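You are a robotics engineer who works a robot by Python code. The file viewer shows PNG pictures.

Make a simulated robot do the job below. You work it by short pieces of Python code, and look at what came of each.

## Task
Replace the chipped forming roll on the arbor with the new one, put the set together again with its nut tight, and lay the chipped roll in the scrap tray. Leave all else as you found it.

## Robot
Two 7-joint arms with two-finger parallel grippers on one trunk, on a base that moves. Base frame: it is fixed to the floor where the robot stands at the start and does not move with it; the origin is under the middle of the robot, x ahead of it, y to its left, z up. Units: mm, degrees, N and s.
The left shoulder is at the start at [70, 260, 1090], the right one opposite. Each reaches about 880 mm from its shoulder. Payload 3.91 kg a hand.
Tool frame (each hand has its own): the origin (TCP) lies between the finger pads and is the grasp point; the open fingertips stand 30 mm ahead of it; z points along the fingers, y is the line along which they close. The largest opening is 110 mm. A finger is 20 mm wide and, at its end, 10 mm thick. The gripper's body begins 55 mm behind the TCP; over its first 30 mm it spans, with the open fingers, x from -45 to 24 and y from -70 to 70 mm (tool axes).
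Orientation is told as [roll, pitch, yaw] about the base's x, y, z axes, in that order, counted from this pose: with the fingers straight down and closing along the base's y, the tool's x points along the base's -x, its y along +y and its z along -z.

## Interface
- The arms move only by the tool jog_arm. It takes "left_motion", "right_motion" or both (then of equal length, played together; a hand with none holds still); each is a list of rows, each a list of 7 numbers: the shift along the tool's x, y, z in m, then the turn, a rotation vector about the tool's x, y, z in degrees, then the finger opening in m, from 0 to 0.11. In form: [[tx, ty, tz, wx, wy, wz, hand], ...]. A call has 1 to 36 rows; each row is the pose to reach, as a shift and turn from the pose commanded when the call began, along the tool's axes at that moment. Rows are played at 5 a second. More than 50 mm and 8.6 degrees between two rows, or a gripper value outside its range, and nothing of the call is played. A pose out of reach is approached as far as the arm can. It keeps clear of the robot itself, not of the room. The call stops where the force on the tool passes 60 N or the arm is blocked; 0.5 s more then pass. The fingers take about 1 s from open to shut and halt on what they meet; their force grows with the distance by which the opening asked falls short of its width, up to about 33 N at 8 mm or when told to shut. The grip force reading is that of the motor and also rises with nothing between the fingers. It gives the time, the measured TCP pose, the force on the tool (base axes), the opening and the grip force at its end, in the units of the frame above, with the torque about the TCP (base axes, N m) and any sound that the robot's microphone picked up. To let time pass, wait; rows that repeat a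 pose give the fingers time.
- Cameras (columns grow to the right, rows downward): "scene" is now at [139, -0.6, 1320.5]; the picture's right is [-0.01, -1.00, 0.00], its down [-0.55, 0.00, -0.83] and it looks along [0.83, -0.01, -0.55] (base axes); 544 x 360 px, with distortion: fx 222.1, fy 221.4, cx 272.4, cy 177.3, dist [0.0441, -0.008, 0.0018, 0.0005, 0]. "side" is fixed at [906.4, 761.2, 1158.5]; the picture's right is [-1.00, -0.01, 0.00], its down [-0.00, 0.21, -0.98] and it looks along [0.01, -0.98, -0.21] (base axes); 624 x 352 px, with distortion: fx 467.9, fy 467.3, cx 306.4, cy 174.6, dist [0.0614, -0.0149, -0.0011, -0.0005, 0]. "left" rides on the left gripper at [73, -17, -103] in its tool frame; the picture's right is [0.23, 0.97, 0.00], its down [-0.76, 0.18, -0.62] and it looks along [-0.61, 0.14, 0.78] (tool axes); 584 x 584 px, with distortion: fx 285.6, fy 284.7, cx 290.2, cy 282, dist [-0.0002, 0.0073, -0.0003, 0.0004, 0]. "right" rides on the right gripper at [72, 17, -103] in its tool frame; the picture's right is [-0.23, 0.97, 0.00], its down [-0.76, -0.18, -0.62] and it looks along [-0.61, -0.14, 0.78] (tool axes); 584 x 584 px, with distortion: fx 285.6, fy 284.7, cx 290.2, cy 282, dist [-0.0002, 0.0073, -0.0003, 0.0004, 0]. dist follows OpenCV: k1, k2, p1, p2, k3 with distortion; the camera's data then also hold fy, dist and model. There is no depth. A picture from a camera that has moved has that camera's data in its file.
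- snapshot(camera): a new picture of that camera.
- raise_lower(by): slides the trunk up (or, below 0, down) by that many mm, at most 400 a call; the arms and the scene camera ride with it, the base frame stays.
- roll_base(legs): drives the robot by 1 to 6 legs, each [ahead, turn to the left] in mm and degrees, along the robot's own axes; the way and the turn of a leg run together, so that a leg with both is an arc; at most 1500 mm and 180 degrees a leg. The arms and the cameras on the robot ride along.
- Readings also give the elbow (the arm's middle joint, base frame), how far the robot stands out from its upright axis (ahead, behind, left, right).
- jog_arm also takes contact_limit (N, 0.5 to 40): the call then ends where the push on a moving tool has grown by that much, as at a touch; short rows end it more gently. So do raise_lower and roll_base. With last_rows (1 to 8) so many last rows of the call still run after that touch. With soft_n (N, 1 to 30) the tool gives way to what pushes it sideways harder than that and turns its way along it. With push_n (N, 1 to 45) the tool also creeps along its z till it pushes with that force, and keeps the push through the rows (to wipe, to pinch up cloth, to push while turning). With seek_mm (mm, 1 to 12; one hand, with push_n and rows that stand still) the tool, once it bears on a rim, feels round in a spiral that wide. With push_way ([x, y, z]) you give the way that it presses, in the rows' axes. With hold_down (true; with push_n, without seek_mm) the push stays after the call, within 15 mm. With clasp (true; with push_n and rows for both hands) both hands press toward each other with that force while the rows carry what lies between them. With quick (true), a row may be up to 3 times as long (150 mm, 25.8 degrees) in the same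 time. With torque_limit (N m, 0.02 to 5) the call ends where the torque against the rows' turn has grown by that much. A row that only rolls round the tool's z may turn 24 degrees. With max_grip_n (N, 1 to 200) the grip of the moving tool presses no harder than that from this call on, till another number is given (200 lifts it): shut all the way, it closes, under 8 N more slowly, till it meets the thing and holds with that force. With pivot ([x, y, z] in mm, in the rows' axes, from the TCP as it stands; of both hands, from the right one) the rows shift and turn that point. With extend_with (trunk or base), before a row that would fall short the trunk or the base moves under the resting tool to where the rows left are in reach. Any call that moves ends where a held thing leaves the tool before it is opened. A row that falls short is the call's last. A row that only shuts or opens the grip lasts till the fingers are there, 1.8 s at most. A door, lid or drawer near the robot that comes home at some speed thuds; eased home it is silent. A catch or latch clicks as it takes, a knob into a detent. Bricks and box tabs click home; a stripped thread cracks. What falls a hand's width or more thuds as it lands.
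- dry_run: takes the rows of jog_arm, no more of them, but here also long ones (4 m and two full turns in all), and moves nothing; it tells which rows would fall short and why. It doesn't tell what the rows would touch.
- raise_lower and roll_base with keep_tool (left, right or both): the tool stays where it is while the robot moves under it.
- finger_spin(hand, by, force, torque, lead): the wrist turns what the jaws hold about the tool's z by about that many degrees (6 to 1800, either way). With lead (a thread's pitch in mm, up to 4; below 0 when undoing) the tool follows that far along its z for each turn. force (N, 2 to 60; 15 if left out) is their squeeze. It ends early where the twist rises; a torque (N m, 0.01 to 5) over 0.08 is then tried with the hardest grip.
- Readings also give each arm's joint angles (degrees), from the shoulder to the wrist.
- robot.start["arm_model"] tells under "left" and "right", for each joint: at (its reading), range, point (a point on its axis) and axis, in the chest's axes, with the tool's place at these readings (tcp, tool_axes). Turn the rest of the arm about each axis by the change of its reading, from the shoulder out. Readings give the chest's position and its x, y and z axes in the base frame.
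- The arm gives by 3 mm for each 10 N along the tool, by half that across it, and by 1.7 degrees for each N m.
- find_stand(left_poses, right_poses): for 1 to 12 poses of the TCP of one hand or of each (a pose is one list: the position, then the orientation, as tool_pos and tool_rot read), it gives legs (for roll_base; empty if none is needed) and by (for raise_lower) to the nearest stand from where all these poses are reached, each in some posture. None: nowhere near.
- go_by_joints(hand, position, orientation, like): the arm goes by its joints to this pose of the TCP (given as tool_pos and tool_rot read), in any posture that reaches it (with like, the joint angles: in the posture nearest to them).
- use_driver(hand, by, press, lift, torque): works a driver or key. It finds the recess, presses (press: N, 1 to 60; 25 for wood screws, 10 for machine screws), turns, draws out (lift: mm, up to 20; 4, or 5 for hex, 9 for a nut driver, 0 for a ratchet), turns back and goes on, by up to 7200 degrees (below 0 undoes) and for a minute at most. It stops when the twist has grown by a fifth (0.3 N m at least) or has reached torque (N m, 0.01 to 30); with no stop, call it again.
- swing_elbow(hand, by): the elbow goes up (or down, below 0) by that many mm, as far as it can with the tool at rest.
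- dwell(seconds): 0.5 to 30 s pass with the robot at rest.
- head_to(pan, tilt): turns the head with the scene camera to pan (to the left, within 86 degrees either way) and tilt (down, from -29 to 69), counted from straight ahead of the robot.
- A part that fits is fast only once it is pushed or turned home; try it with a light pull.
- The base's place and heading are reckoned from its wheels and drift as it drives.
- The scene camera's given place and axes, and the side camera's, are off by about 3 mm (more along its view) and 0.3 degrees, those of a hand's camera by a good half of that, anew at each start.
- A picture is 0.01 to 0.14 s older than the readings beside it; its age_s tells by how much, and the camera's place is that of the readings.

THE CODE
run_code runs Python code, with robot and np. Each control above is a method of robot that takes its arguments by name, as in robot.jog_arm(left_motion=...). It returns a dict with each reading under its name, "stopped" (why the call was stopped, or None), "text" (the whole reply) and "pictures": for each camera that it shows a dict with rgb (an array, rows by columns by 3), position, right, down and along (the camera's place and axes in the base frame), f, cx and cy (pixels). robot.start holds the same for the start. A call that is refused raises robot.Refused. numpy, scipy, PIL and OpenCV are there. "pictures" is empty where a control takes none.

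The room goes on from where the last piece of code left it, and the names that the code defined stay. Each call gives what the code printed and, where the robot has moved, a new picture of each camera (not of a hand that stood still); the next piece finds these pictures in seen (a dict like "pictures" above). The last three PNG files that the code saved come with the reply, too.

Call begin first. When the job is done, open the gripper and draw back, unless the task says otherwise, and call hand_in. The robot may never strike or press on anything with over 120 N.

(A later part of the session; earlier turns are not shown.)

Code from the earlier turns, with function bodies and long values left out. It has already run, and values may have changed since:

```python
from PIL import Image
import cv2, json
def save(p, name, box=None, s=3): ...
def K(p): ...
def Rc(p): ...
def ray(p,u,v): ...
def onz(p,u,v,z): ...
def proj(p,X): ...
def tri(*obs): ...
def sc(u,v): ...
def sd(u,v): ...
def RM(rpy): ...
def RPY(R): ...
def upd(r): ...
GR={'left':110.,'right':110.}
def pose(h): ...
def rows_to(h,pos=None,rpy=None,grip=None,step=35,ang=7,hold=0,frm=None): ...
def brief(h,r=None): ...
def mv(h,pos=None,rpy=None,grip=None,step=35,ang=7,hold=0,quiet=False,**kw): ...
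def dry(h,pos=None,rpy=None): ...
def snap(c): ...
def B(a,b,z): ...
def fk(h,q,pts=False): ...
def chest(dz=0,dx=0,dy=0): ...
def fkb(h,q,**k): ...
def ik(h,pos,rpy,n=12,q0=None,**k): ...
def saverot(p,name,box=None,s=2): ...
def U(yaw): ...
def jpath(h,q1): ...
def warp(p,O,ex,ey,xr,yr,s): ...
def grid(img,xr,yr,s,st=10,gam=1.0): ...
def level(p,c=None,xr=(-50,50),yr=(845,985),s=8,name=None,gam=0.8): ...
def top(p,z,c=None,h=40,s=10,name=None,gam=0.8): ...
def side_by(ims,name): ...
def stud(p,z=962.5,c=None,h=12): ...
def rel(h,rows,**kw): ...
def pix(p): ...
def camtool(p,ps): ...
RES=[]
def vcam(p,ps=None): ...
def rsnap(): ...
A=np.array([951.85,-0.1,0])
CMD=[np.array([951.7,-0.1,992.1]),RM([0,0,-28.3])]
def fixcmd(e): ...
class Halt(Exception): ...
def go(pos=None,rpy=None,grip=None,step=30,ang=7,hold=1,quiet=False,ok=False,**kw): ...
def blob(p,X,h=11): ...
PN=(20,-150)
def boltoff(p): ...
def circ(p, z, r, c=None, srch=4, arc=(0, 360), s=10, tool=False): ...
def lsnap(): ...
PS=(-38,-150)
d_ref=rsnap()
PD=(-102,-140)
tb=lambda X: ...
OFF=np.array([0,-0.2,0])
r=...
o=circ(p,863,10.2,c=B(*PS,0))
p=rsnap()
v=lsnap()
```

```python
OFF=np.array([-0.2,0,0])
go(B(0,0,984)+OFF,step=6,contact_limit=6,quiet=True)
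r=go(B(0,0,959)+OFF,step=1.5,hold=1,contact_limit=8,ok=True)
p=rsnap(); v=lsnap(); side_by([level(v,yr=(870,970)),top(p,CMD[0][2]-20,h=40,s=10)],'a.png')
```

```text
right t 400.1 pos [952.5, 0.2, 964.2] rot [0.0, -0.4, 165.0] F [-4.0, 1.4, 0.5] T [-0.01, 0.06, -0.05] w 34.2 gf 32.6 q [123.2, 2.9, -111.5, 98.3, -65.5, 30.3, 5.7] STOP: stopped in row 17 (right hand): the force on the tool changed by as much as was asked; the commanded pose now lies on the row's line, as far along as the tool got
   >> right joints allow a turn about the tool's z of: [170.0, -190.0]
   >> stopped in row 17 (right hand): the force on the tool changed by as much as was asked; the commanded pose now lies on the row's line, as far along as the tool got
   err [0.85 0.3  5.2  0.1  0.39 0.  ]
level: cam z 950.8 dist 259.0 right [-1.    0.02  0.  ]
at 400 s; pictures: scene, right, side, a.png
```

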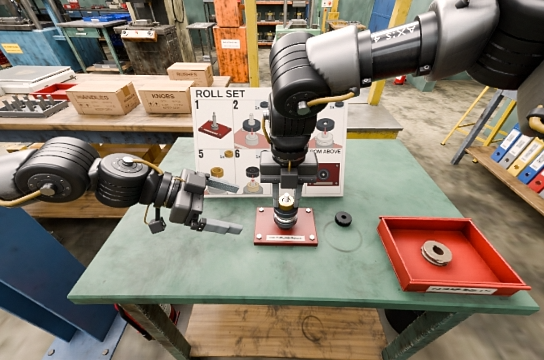

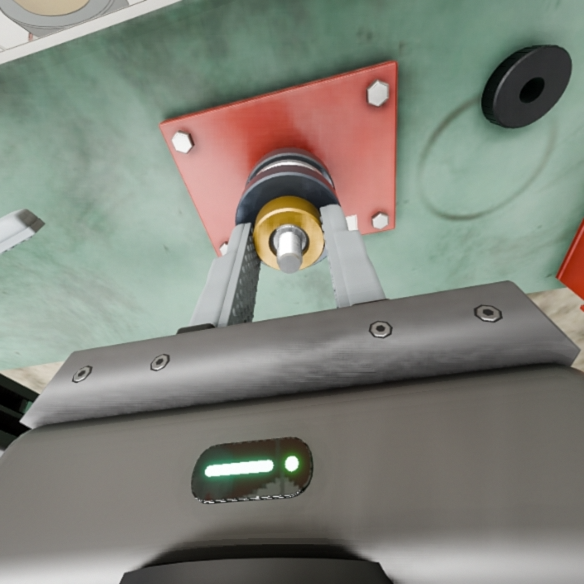

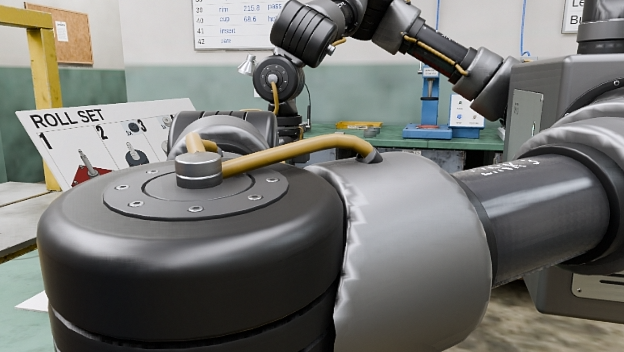

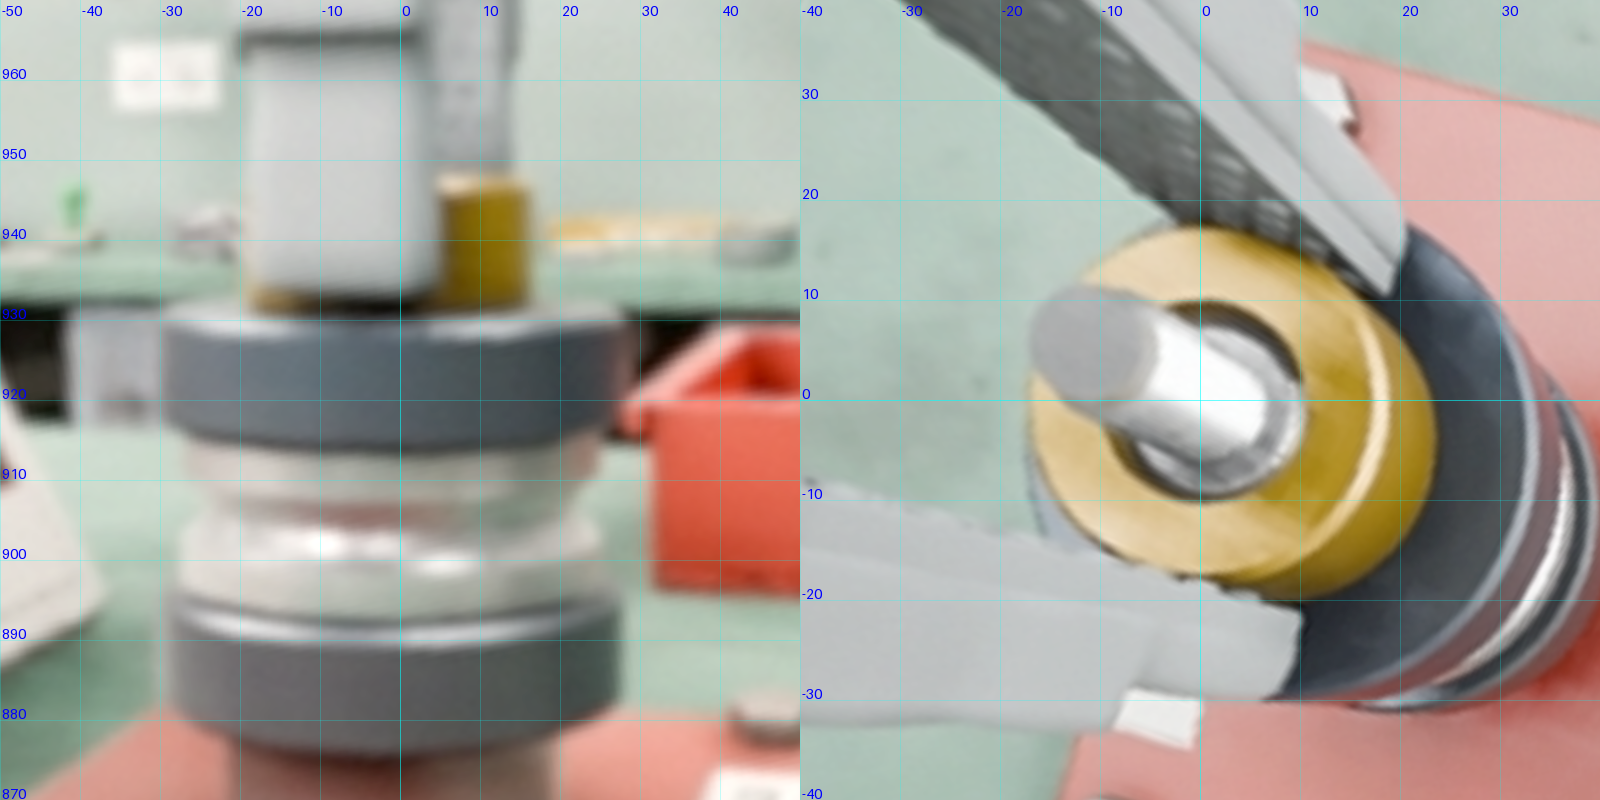

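```python
go(grip=58,hold=3,quiet=True)
go(B(0,0,1015)+OFF,step=20,quiet=True)
go(B(*PN,1015),grip=62,quiet=True)
go(B(*PN,925),quiet=True)
go(B(*PN,882.5),step=8,contact_limit=8,quiet=True)
p=rsnap(); o=circ(p,863,6.2,c=B(*PN,0)); print(o)
assert np.abs(o[0]).max()<3.8
go(CMD[0]+np.r_[o[0],0],quiet=True)
go(grip=0,hold=3)
go(CMD[0]+[0,0,30],step=10,quiet=True)
go(B(*PN,1018),quiet=True)
go(B(0,0,1018),quiet=True)
go(B(0,0,1005),hold=2)
p=rsnap(); v=lsnap(); boltoff(p)
print(circ(p,985.5,6.2))
side_by([top(p,985.5,h=30,s=9),level(v,yr=(930,1000),xr=(-32,32),s=8)],'a.png')
```

```text
(array([ 0.9, -2.1]), 6.4, 11.8)
right t 409.9 pos [934.0, -151.4, 881.0] rot [0.1, -0.4, 165.0] F [-1.5, 0.3, 0.2] T [0.01, -0.02, 0.0] w 38.9 gf 33.1 q [116.1, 21.9, -120.8, 107.7, -63.5, 17.4, -6.7] STOP: None
   >> right joints allow a turn about the tool's z of: [180.0, -170.0]
   err [ 0.75  0.87 -1.5   0.01  0.41  0.  ]
right t 415.1 pos [953.2, 0.7, 1005.9] rot [0.0, -0.3, 165.0] F [-1.3, -0.3, -1.2] T [0.02, 0.0, 0.01] w 38.9 gf 32.8 q [127.0, 2.9, -109.9, 95.5, -68.5, 35.4, 3.0] STOP: None
   >> right joints allow a turn about the tool's z of: [170.0, -190.0]
   err [1.35 0.8  0.9  0.08 0.29 0.  ]
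bolts [[-1.2, -0.4], [-1.1, -0.3], [-2.4, 3.7], [-1.1, -0.3]]
(array([-0.9,  0.2]), 6.4, 10.9)
level: cam z 950.8 dist 259.0 right [-1.    0.02  0.  ]
at 415 s; pictures: scene, right, side, a.png
```

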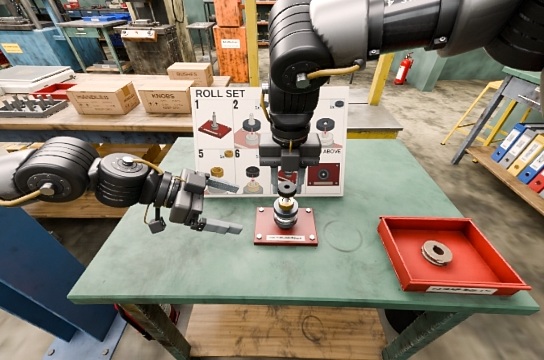

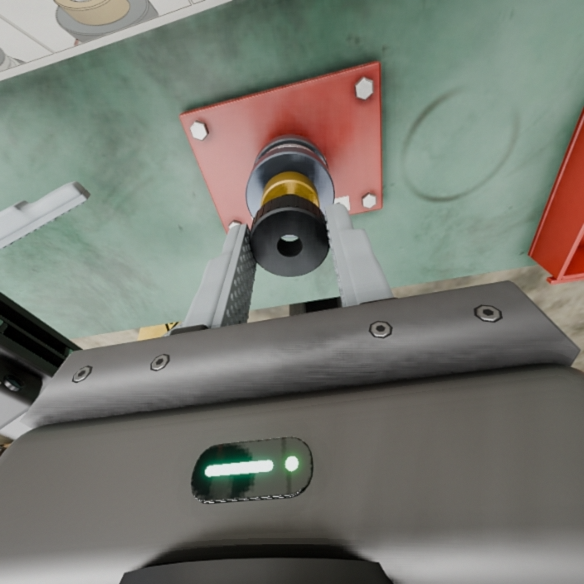

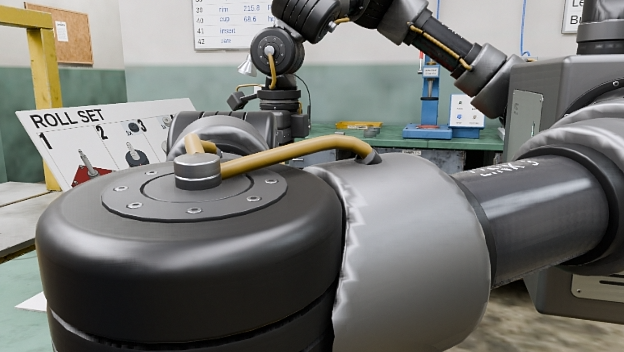

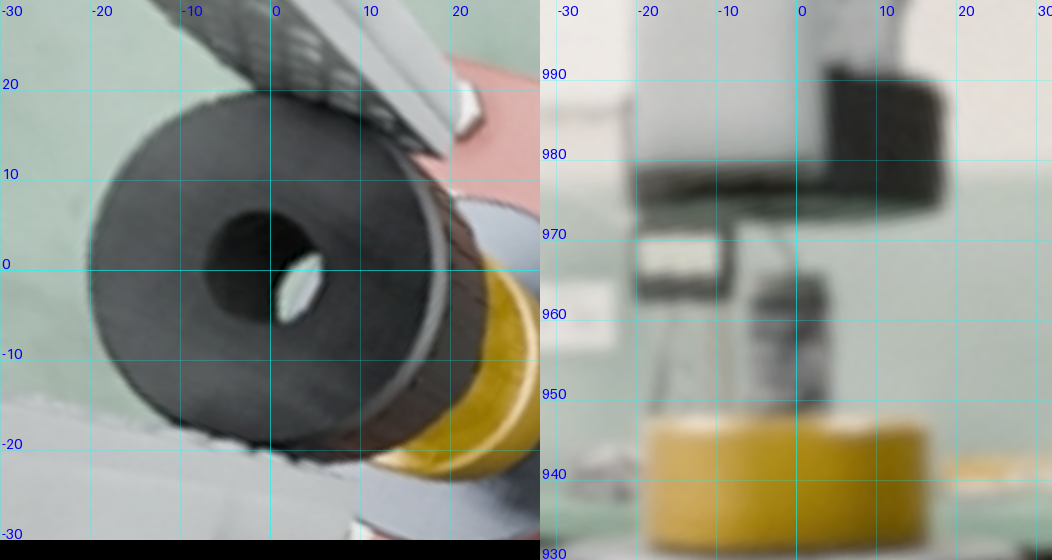

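```python
OFF=np.array([-0.3,-0.2,0])
go(B(0,0,1001)+OFF,step=3,contact_limit=5,quiet=True)
r=go(B(0,0,982)+OFF,step=1.2,hold=1,contact_limit=5,ok=True)
p=rsnap(); v=lsnap(); side_by([level(v,yr=(900,1000)),top(p,CMD[0][2]-19,h=40,s=10)],'a.png')
```

```text
right t 419.5 pos [952.2, 0.2, 986.7] rot [-0.1, -0.3, 164.8] F [-1.6, 0.0, 0.0] T [0.04, 0.0, 0.0] w 38.7 gf 32.4 q [125.0, 3.1, -110.1, 96.7, -67.8, 33.0, 4.1] STOP: stopped in row 15 (right hand): the force on the tool changed by as much as was asked; the commanded pose now lies on the row's line, as far along as the tool got
   >> right joints allow a turn about the tool's z of: [170.0, -190.0]
   >> stopped in row 15 (right hand): the force on the tool changed by as much as was asked; the commanded pose now lies on the row's line, as far along as the tool got
   err [ 0.65  0.5   4.7   0.17  0.26 -0.2 ]
level: cam z 950.8 dist 259.0 right [-1.    0.02  0.  ]
at 419 s; pictures: scene, right, side, a.png
```

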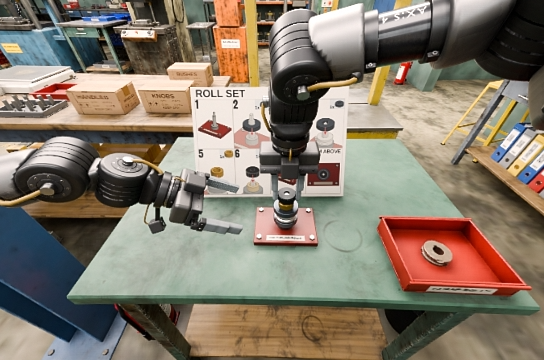

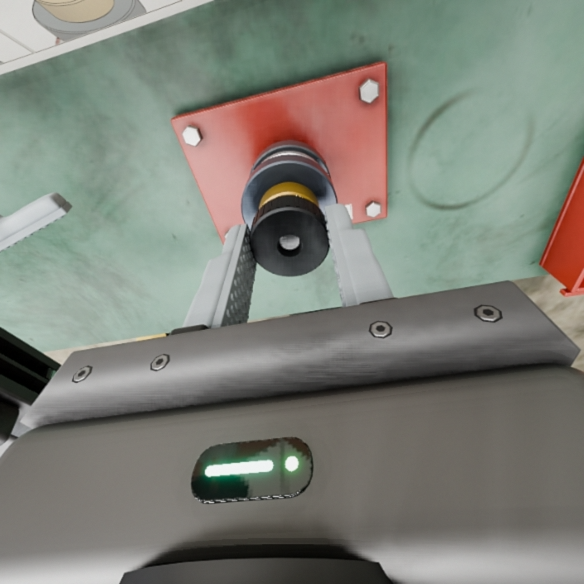

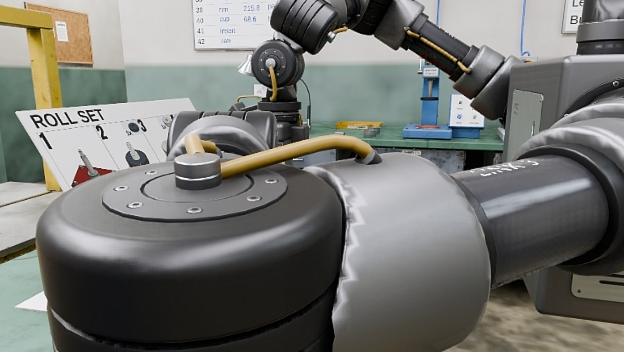

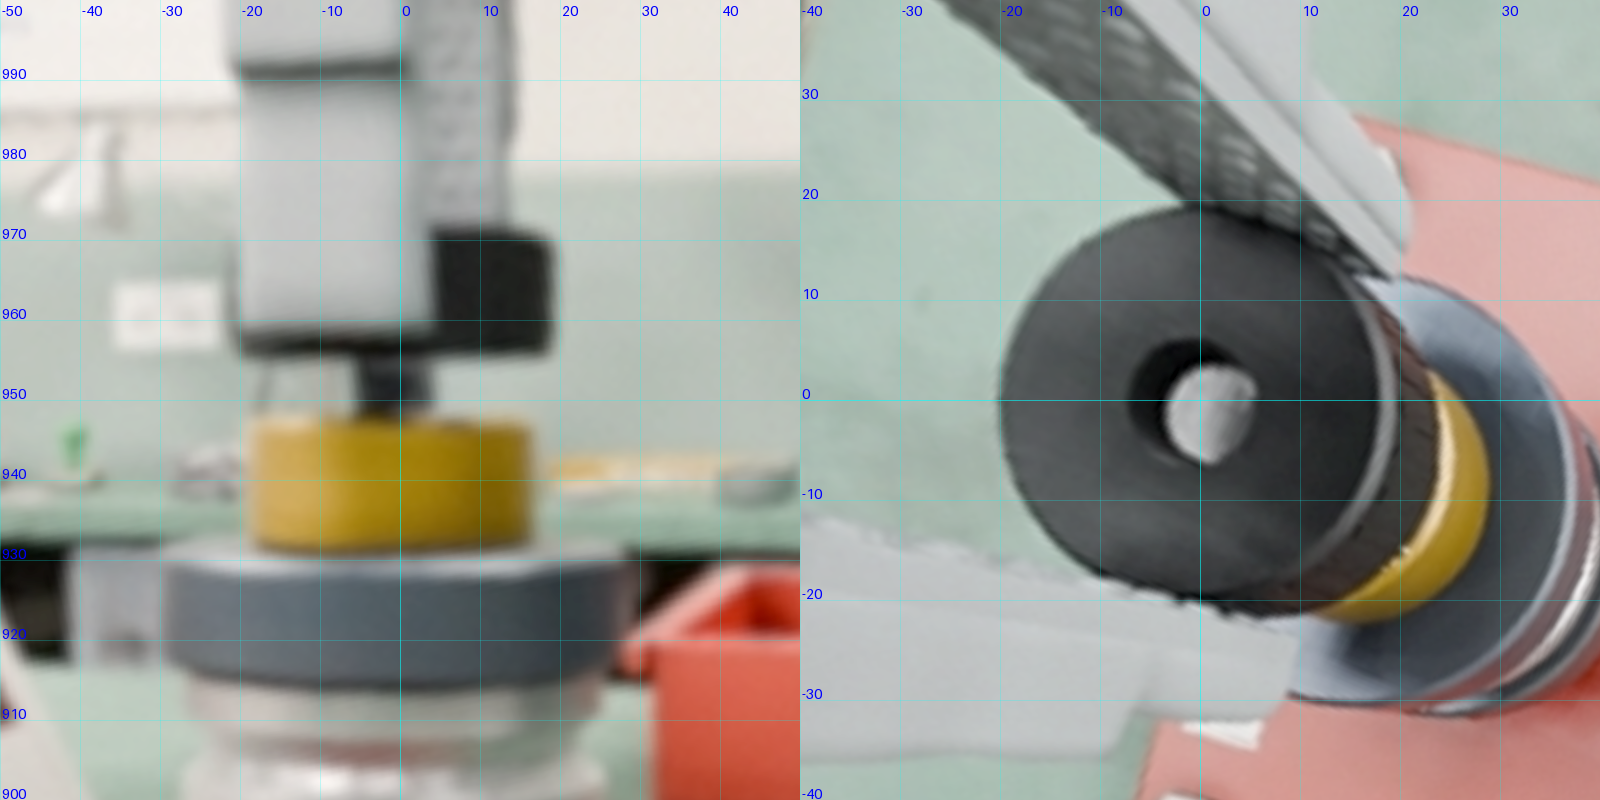

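```python
go(grip=56,hold=3,quiet=True)
go(CMD[0]+[-0.7,0,0.5],rpy=[0,0,225],hold=2,quiet=True)
p=rsnap(); print(circ(p,968.5,6.2),circ(p,968.5,19.6,arc=(120,330)))
go(grip=0,hold=3)
go(CMD[0]+[0,0,-1.0],hold=2)
for yaw in(180,135,90,45):
    r=go(CMD[0]+[0,0,-0.25],[0,0,yaw],hold=2,torque_limit=0.25,quiet=True); print(yaw,r['right_tool_pos'],r['right_ft_force'],r['right_ft_torque'])
p=rsnap(); v=lsnap(); side_by([level(v,yr=(900,1000)),top(p,CMD[0][2]-19,h=40,s=10)],'a.png')
```

```text
(array([-0.5, -0.1]), 6.4, 12.2) (array([0.1, 0.2]), 19.8, 16.6)
right t 424.3 pos [952.1, 0.2, 988.1] rot [0.0, 0.0, -135.1] F [2.8, -0.8, 0.1] T [-0.02, -0.03, -0.02] w 38.7 gf 32.6 q [129.5, 1.8, -116.8, 98.6, -58.8, 35.3, -52.5] STOP: None
   >> right joints allow a turn about the tool's z of: [230.0, -130.0]
   err [ 1.25  0.5   0.9   0.    0.   -0.1 ]
right t 425.0 pos [952.1, 0.2, 988.1] rot [0.0, 0.1, -135.1] F [2.4, -1.3, 3.0] T [-0.02, 0.0, 0.04] w 38.7 gf 33.2 q [129.5, 1.7, -116.8, 98.6, -58.8, 35.3, -52.5] STOP: None
   >> right joints allow a turn about the tool's z of: [230.0, -130.0]
   err [ 1.25  0.5   1.9   0.07 -0.07 -0.1 ]
180 [952.1, 0.2, 987.9] [2.2, -1.9, 3.2] [0.03, -0.04, 0.03]
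135 [952.1, 0.2, 987.7] [0.4, -0.8, 3.6] [0.04, 0.03, -0.01]
90 [952.2, -0.8, 986.4] [-0.1, -0.6, 3.1] [-0.01, 0.01, 0.05]
45 [952.2, -0.8, 986.1] [0.1, -0.6, 1.6] [0.0, -0.02, 0.03]
level: cam z 950.8 dist 259.0 right [-1.    0.02  0.  ]
at 433 s; pictures: scene, right, side, a.png
```

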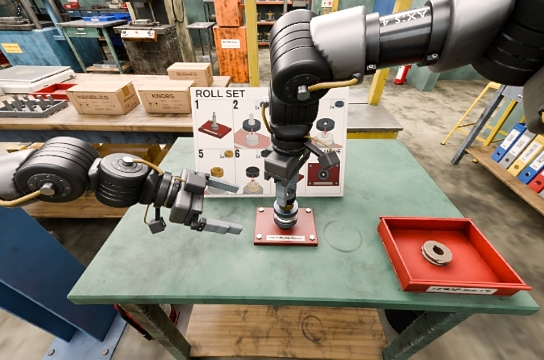

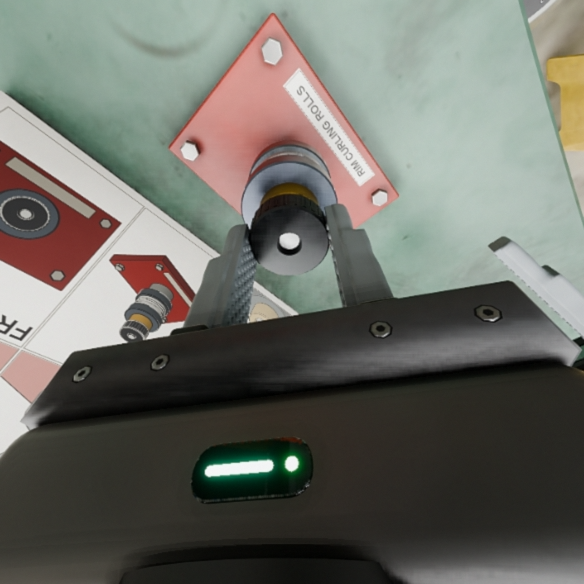

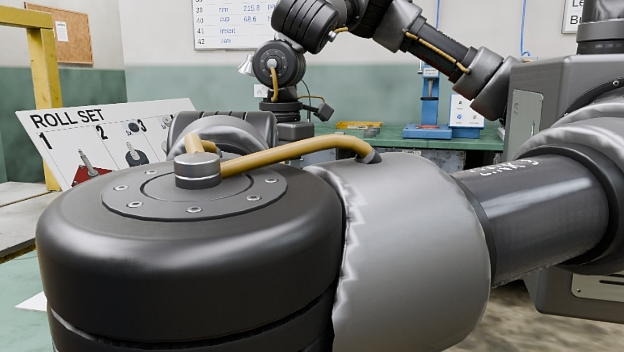

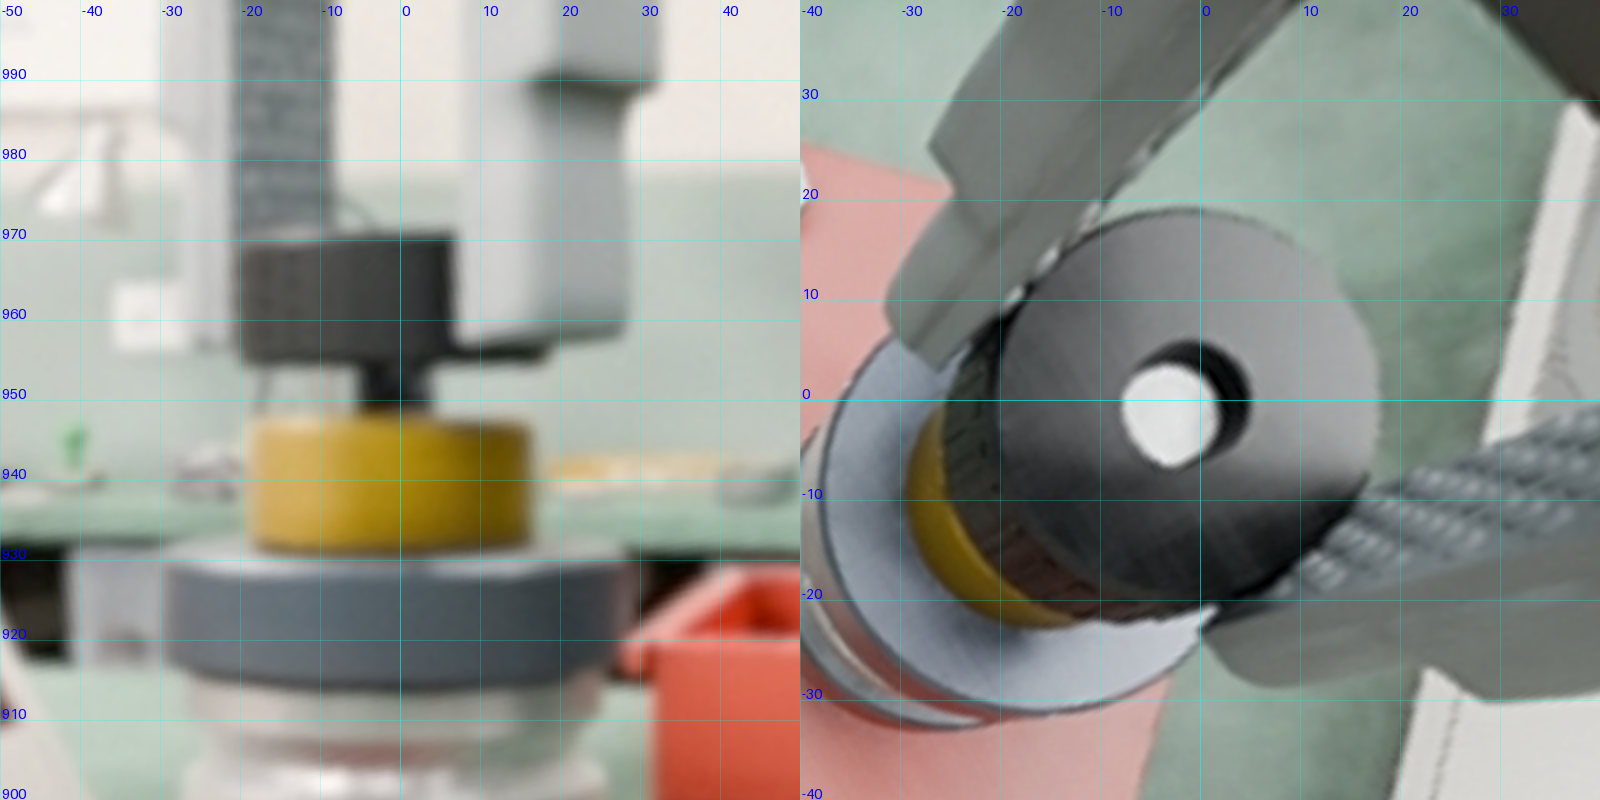

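```python
go(grip=56,hold=3,quiet=True)
go(CMD[0]+[0,0,0.7],rpy=[0,0,180],hold=2,quiet=True)
r=upd(robot.finger_spin(hand='right',by=1080,force=20,torque=0.3,lead=2.0)); brief('right',r)
v=lsnap(); level(v,name='a.png',yr=(900,1000))
```

```text
right t 500.4 pos [951.4, 0.5, 982.3] rot [0.0, -0.2, 19.7] F [-0.2, 0.3, 0.2] T [-0.01, 0.01, 0.02] w 60.4 gf 0.0 q [114.7, 4.8, -95.1, 94.8, -84.8, 24.2, 145.4] STOP: None
   >> fingers rolled: 1060.0
   >> strokes: 7
level: cam z 950.8 dist 259.0 right [-1.    0.02  0.  ]
at 500 s; pictures: scene, right, side, a.png
```

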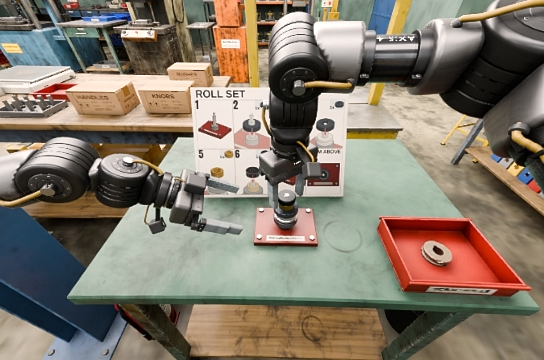

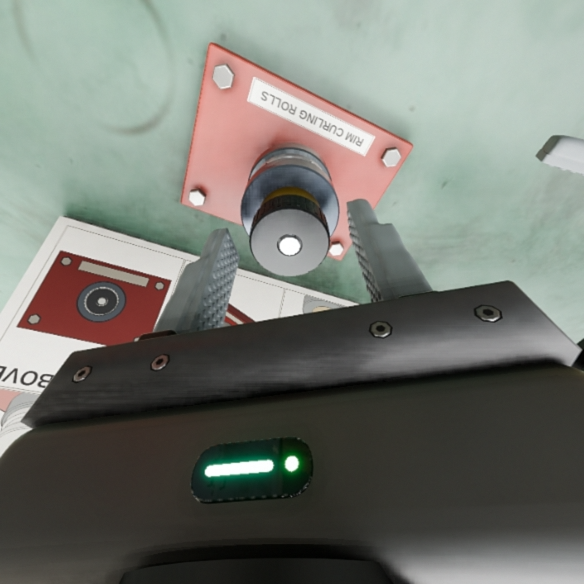

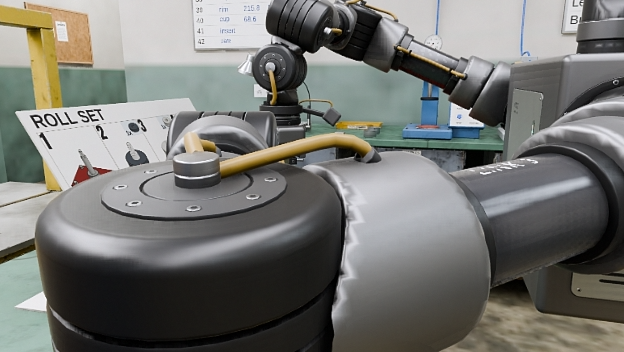

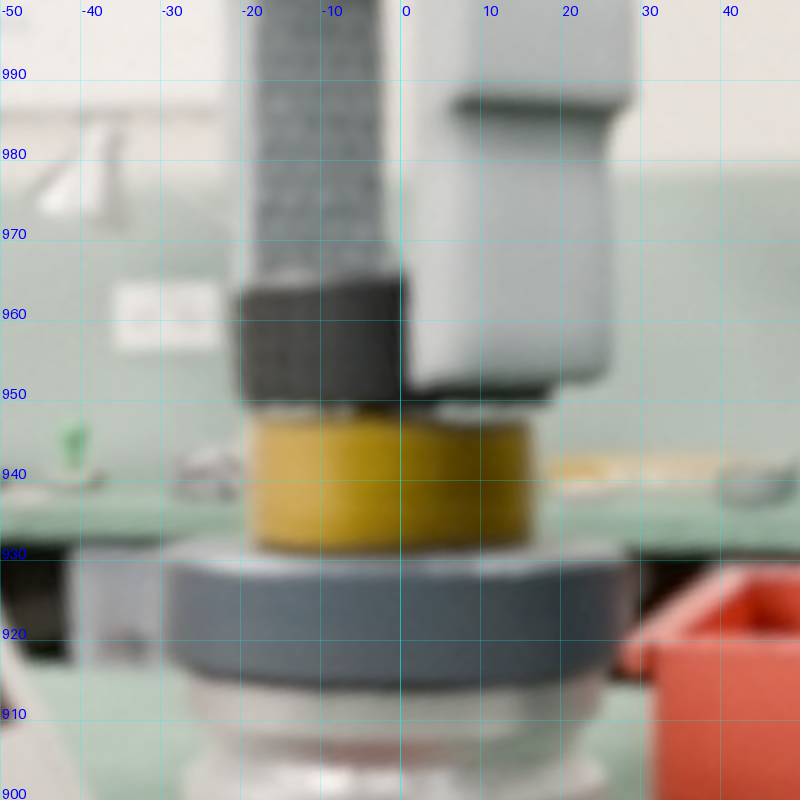

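```python
CMD=[np.array([951.2,-0.1,981.8]),RM([0,-0.1,19.7])]; RES.clear(); GR['right']=60
go(B(0,0,981.5),[0,0,160],quiet=True)
go(rpy=[0,0,300],hold=2,quiet=True)
p=rsnap(); print(circ(p,963,5.2),circ(p,962,19.6,arc=(240,420)),np.array(RES))
go(grip=0,hold=3)
yaw=300
while yaw>40:
    yaw-=30
    r=go(CMD[0]+[0,0,-0.167],[0,0,yaw],ang=4,hold=2,torque_limit=0.25,quiet=True,ok=True); print(yaw,r['right_tool_pos'],r['right_tool_rot'],r['right_ft_force'],r['right_ft_torque'])
    if r['stopped'] or abs(r['right_ft_torque'][2])>0.25: break
v=lsnap(); level(v,name='a.png',yr=(900,1000))
```

```text
(array([ 0.5, -1. ]), 5.2, 16.9) (array([ 0.4, -0.1]), 20.0, 12.2) [[ 0.35 -0.2   0.2   0.2   0.25 -0.  ]
 [ 0.55 -0.6  -1.5  -0.06  0.31  0.  ]]
right t 511.6 pos [952.7, -1.1, 979.7] rot [-0.3, 0.3, -60.0] F [-1.6, 0.0, 0.3] T [0.09, -0.3, 0.0] w 39.2 gf 32.4 q [135.2, -1.9, -128.1, 100.3, -43.2, 38.4, -122.1] STOP: None
   >> right joints allow a turn about the tool's z of: [300.0, -60.0]
   err [ 0.85 -1.   -1.8   0.11  0.41  0.  ]
270 [952.7, -1.2, 979.6] [-0.2, 0.3, -90.0] [-0.8, 3.3, -0.5] [0.08, 0.23, 0.04]
240 [952.0, -0.1, 979.3] [-0.1, 0.1, -119.9] [-0.8, 2.3, -0.5] [-0.23, -0.12, 0.01]
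210 [952.0, -0.1, 979.2] [-0.1, 0.1, -150.0] [-0.2, 3.3, -0.1] [0.09, 0.13, 0.02]
180 [952.0, -0.2, 979.1] [-0.4, 0.1, 179.9] [0.2, 4.9, -0.5] [-0.3, -0.01, 0.0]
150 [952.1, -0.3, 979.0] [-0.3, -0.4, 150.1] [-1.0, 2.0, 0.0] [0.14, -0.13, 0.05]
120 [952.0, -0.3, 978.9] [-0.1, -0.4, 120.0] [-0.7, 0.0, -0.8] [0.0, 0.12, -0.01]
90 [951.9, -0.3, 978.9] [0.0, -0.2, 90.4] [-1.0, -0.5, 0.1] [0.06, 0.15, 0.07]
right t 528.3 pos [951.9, -0.2, 978.9] rot [0.0, -0.3, 82.3] F [-1.7, 0.2, 0.4] T [0.01, 0.0, -0.24] w 39.2 gf 32.5 q [122.4, 3.9, -107.3, 97.2, -70.5, 30.3, 86.5] STOP: stopped in row 3 (right hand): the torque grew by the amount asked; the commanded pose is now the measured one
   >> right joints allow a turn about the tool's z of: [90.0, -270.0]
   >> stopped in row 3 (right hand): the torque grew by the amount asked; the commanded pose is now the measured one
   err [ 0.05 -0.1  -1.26  0.29 -0.1  22.3 ]
60 [951.9, -0.2, 978.9] [0.0, -0.3, 82.3] [-1.7, 0.2, 0.4] [0.01, 0.0, -0.24]
level: cam z 950.8 dist 259.0 right [-1.    0.02  0.  ]
at 528 s; pictures: scene, right, side, a.png
```

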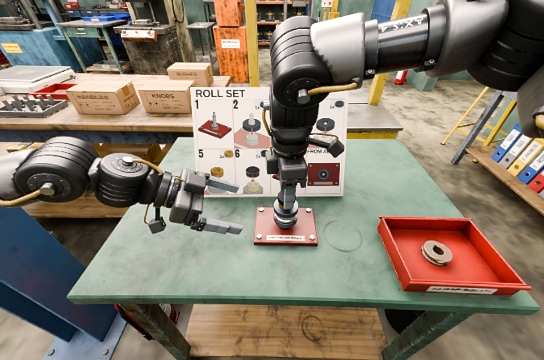

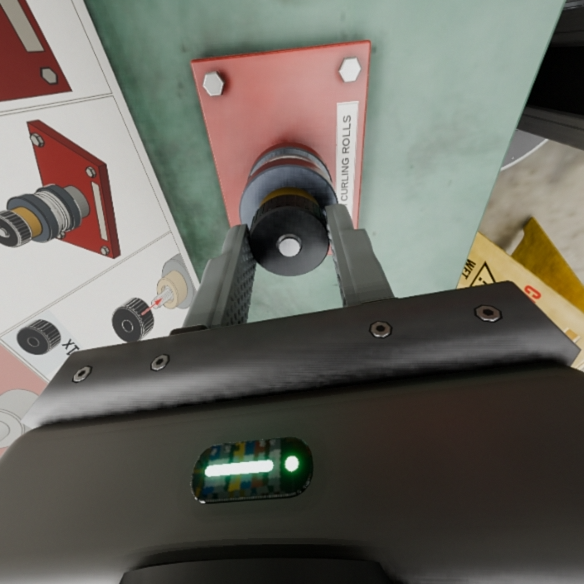

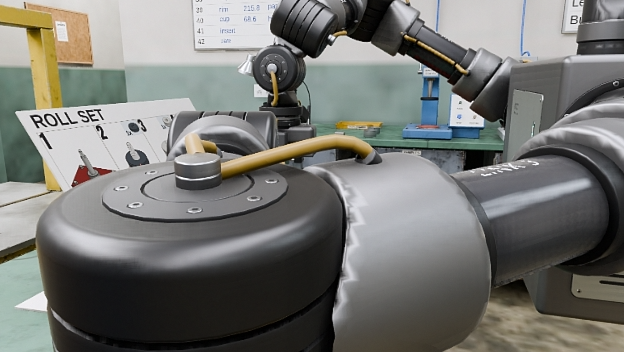

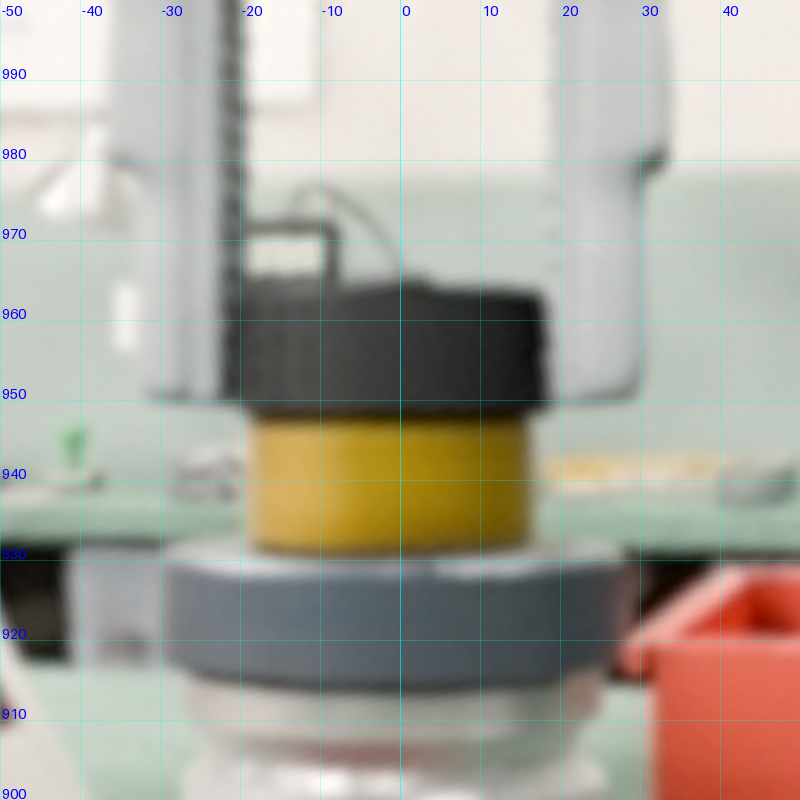

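```python
CMD[0]=np.array([951.9,-0.2,978.9]); 
yaw=82.3
for i in range(14):
    yaw-=1.0
    r=go(rpy=[0,-0.3,yaw],hold=3,quiet=True,ok=True); print(round(yaw,1),r['right_tool_rot'],r['right_ft_force'],r['right_ft_torque'],r['right_gripper_width'],[l for l in r['text'].split('\n') if 'sound' in l or 'hear' in l])
    if r['stopped'] or r['right_ft_torque'][2]>0.8: break
```

```text
81.3 [0.1, -0.3, 82.4] [-1.2, -0.5, -0.5] [-0.19, -0.28, 0.17] 39.0 []
80.3 [0.1, -0.3, 81.6] [0.2, -0.8, 1.4] [0.07, 0.21, 0.36] 39.0 []
79.3 [0.0, -0.2, 80.4] [0.1, 0.0, 3.0] [0.09, 0.29, 0.29] 39.0 []
78.3 [0.1, -0.2, 79.6] [-0.8, -1.4, 2.5] [-0.12, -0.22, 0.26] 39.0 []
77.3 [0.0, -0.3, 78.6] [0.6, 0.0, 3.9] [-0.04, 0.04, 0.28] 39.0 []
76.3 [0.0, -0.4, 77.7] [-0.4, -1.6, 4.7] [0.08, 0.11, 0.38] 39.0 []
75.3 [0.0, -0.2, 76.6] [-0.5, -1.2, 4.8] [0.04, 0.17, 0.39] 39.0 []
74.3 [-0.2, -0.3, 75.7] [0.3, -1.5, 4.0] [0.04, 0.18, 0.44] 39.0 []
73.3 [-0.2, -0.3, 74.6] [0.7, -0.6, 3.5] [0.09, 0.21, 0.37] 39.0 []
72.3 [0.0, -0.3, 73.7] [-1.2, 0.7, 4.6] [0.08, 0.18, 0.42] 39.0 []
71.3 [-0.1, -0.3, 72.6] [-0.2, -0.2, 3.9] [0.0, 0.04, 0.47] 39.0 []
70.3 [0.0, -0.2, 71.7] [-0.1, 0.1, 2.7] [-0.05, -0.24, 0.31] 39.0 []
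69.3 [-0.3, -0.2, 70.8] [0.7, -0.5, 4.0] [0.06, 0.17, 0.46] 39.0 []
68.3 [-0.2, -0.3, 69.9] [0.5, 0.2, 2.9] [0.03, 0.12, 0.33] 39.0 []
at 542 s; pictures: scene, right, side
```

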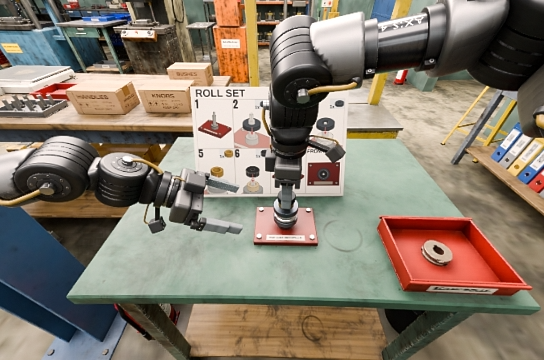

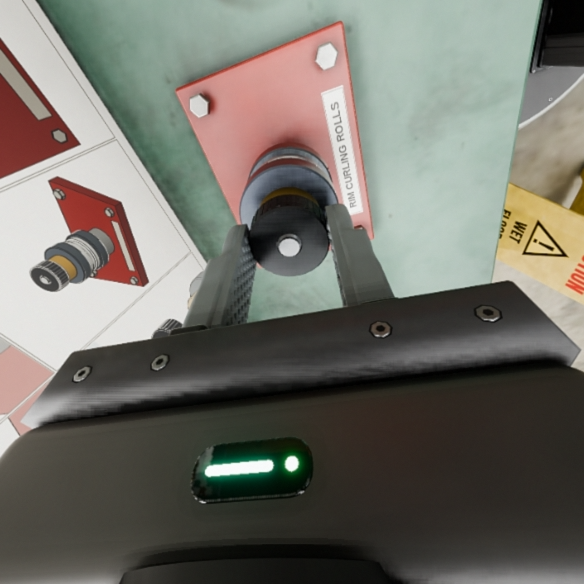

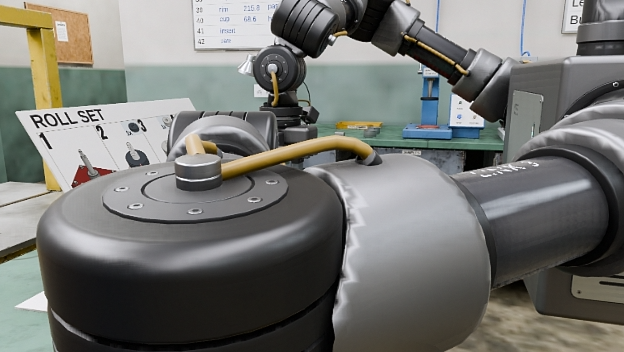

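```python
pa=snap('right')
for i in range(5):
    yaw-=4.0
    r=go(rpy=[0,-0.3,yaw],ang=2,hold=1,quiet=True,ok=True); print(round(yaw,1),r['right_tool_rot'],r['right_ft_force'],r['right_ft_torque'],r['right_gripper_width'])
    if r['stopped'] or r['right_ft_torque'][2]>0.8: break
brief('right',r)
pb=snap('right')
def crop(p): 
    im=(255*(p['rgb'][190:285,240:340]/255.)**0.5).astype('u1'); return Image.fromarray(im).resize((750,712),Image.LANCZOS)
side_by([crop(pa),crop(pb)],'a.png')
```

```text
64.3 [-0.2, -0.2, 66.3] [0.6, -0.5, 3.5] [-0.03, -0.01, 0.5] 39.0
60.3 [-0.1, -0.2, 62.0] [1.1, -1.3, 3.5] [0.0, -0.01, 0.44] 39.2
56.3 [0.0, -0.2, 57.8] [-0.3, 0.5, 3.9] [0.06, 0.06, 0.37] 39.1
52.3 [-0.1, -0.2, 53.7] [-0.2, 0.5, 0.5] [-0.01, 0.04, 0.29] 39.1
48.3 [0.1, -0.2, 49.4] [-0.2, 0.1, -0.7] [-0.03, 0.01, 0.17] 38.9
right t 545.6 pos [951.4, -0.6, 978.8] rot [0.1, -0.2, 49.4] F [-0.2, 0.1, -0.7] T [-0.03, 0.01, 0.17] w 38.9 gf 31.9 q [122.8, 3.6, -107.9, 97.4, -70.0, 30.4, 119.7] STOP: None
   >> right joints allow a turn about the tool's z of: [50.0, -310.0]
at 546 s; pictures: scene, right, side, a.png
```

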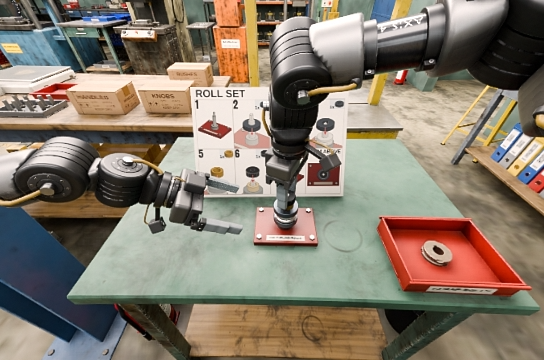

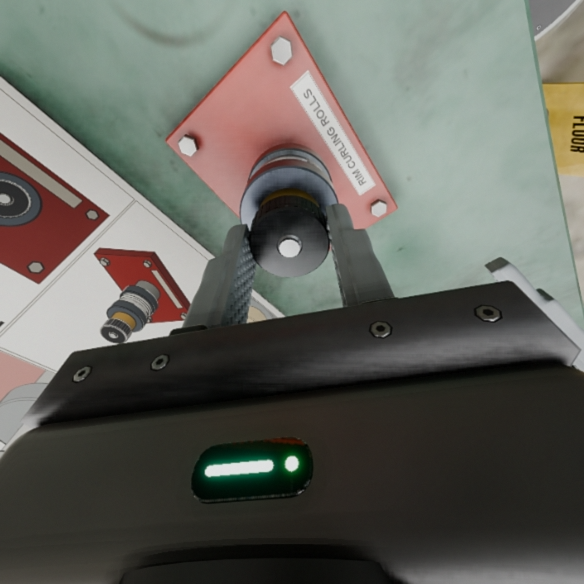

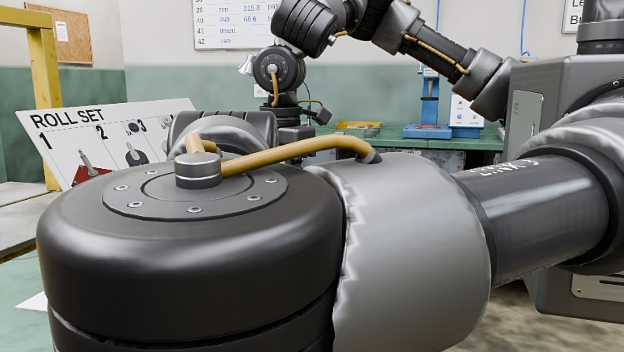

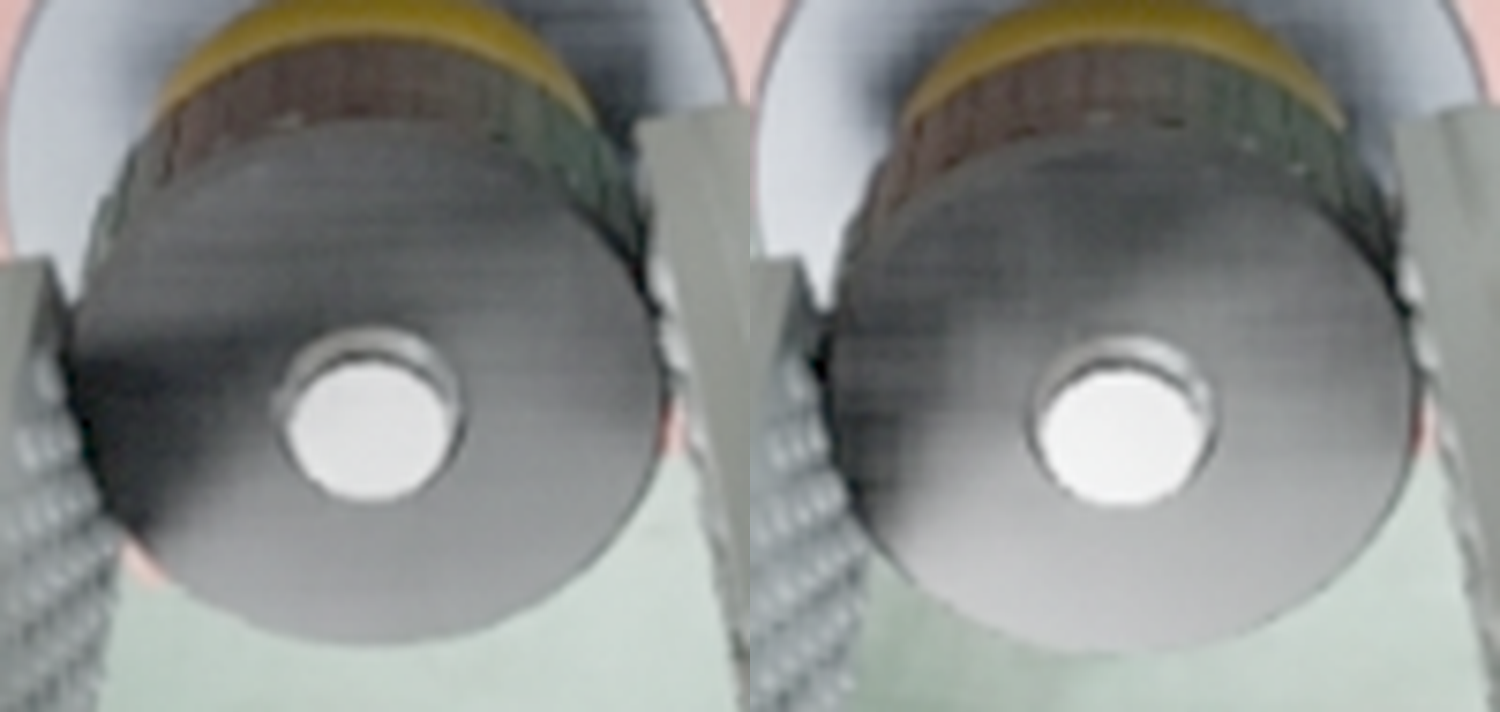

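```python
print(r['text'])
def grain(p,yaw_,z=961):
    q=vcam(p,(np.array([951.9,-0.2,979.3]),RM([0,0,yaw_])))
    o=circ(q,z,6.2)[0]
    im=warp(q,A+np.r_[o,z],np.array([1.,0,0]),np.array([0,1.,0]),(-22,22),(-22,22),10).astype('f4').mean(2)
    hp=cv2.GaussianBlur(im,(0,0),1.5)-cv2.GaussianBlur(im,(0,0),10)
    Y,X=np.mgrid[22:-22:-.1,-22:22:.1][:,:hp.shape[0],:hp.shape[1]];Rr=np.hypot(X,Y);m=(Rr>9)&(Rr<17)
    sc_=[]
    for a in range(180):
        t=(-X*np.sin(np.radians(a))+Y*np.cos(np.radians(a)))[m];b=((t+20)/.3).astype(int)
        s=np.bincount(b,hp[m]);n=np.bincount(b);sc_.append((s**2/np.maximum(n,1)).sum()/(hp[m]**2).sum())
    a=int(np.argmax(sc_)); print('yaw',yaw_,'grain dir',a,round(max(sc_),3),'median',round(np.median(sc_),3))
    return Image.fromarray(np.clip(128+hp*30,0,255).astype('u1')).convert('RGB')
go(grip=56,hold=3,quiet=True)
pc=snap('right')
go(rpy=[0,0,90],hold=2,quiet=True); pd_=snap('right')
side_by([grain(pa,69.9),grain(pb,49.4),grain(pc,49.0),grain(pd_,90.8)],'a.png')
```

```text
clock: 545.6
left_tool_pos: [961.5, 132.4, 960.4]
left_tool_rot: [0.0, -60.0, -94.7]
left_ft_force: [0.2, 0.9, 0.2]
left_ft_torque: [-0.01, 0.02, -0.02]
left_gripper_width: 110.1
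left_grip_force: 0.0
left_joint angles: [85.4, 52.8, -82.5, 127.7, -34.7, 4.5, 87.6]
left_elbow: [941.6, 595.6, 1075.6]
right_tool_pos: [951.4, -0.6, 978.8]
right_tool_rot: [0.1, -0.2, 49.4]
right_ft_force: [-0.2, 0.1, -0.7]
right_ft_torque: [-0.03, 0.01, 0.17]
right_gripper_width: 38.9
right_grip_force: 31.9
right_joint angles: [122.8, 3.6, -107.9, 97.4, -70.0, 30.4, 119.7]
right_elbow: [806.3, -194.3, 1284.1]
right joints allow a turn about the tool's z of: [50.0, -310.0]
trunk travel left (down, up): [-601.0, 339.0]
robot x, y, heading: [491.4, 151.8, -14.8]
stands out: [546.0, 284.0, 612.0, 328.0]
chest position: [490.6, 153.5, 1089.8]
chest axes: [[0.9663, -0.2573, 0.0], [0.2573, 0.9663, -0.0001], [0.0, 0.0001, 1.0]]
head pan, tilt: [-0.1, 40.0]
yaw 69.9 grain dir 150 0.225 median 0.082
yaw 49.4 grain dir 142 0.192 median 0.106
yaw 49.0 grain dir 173 0.247 median 0.07
yaw 90.8 grain dir 78 0.172 median 0.094
at 549 s; pictures: scene, right, side, a.png
```

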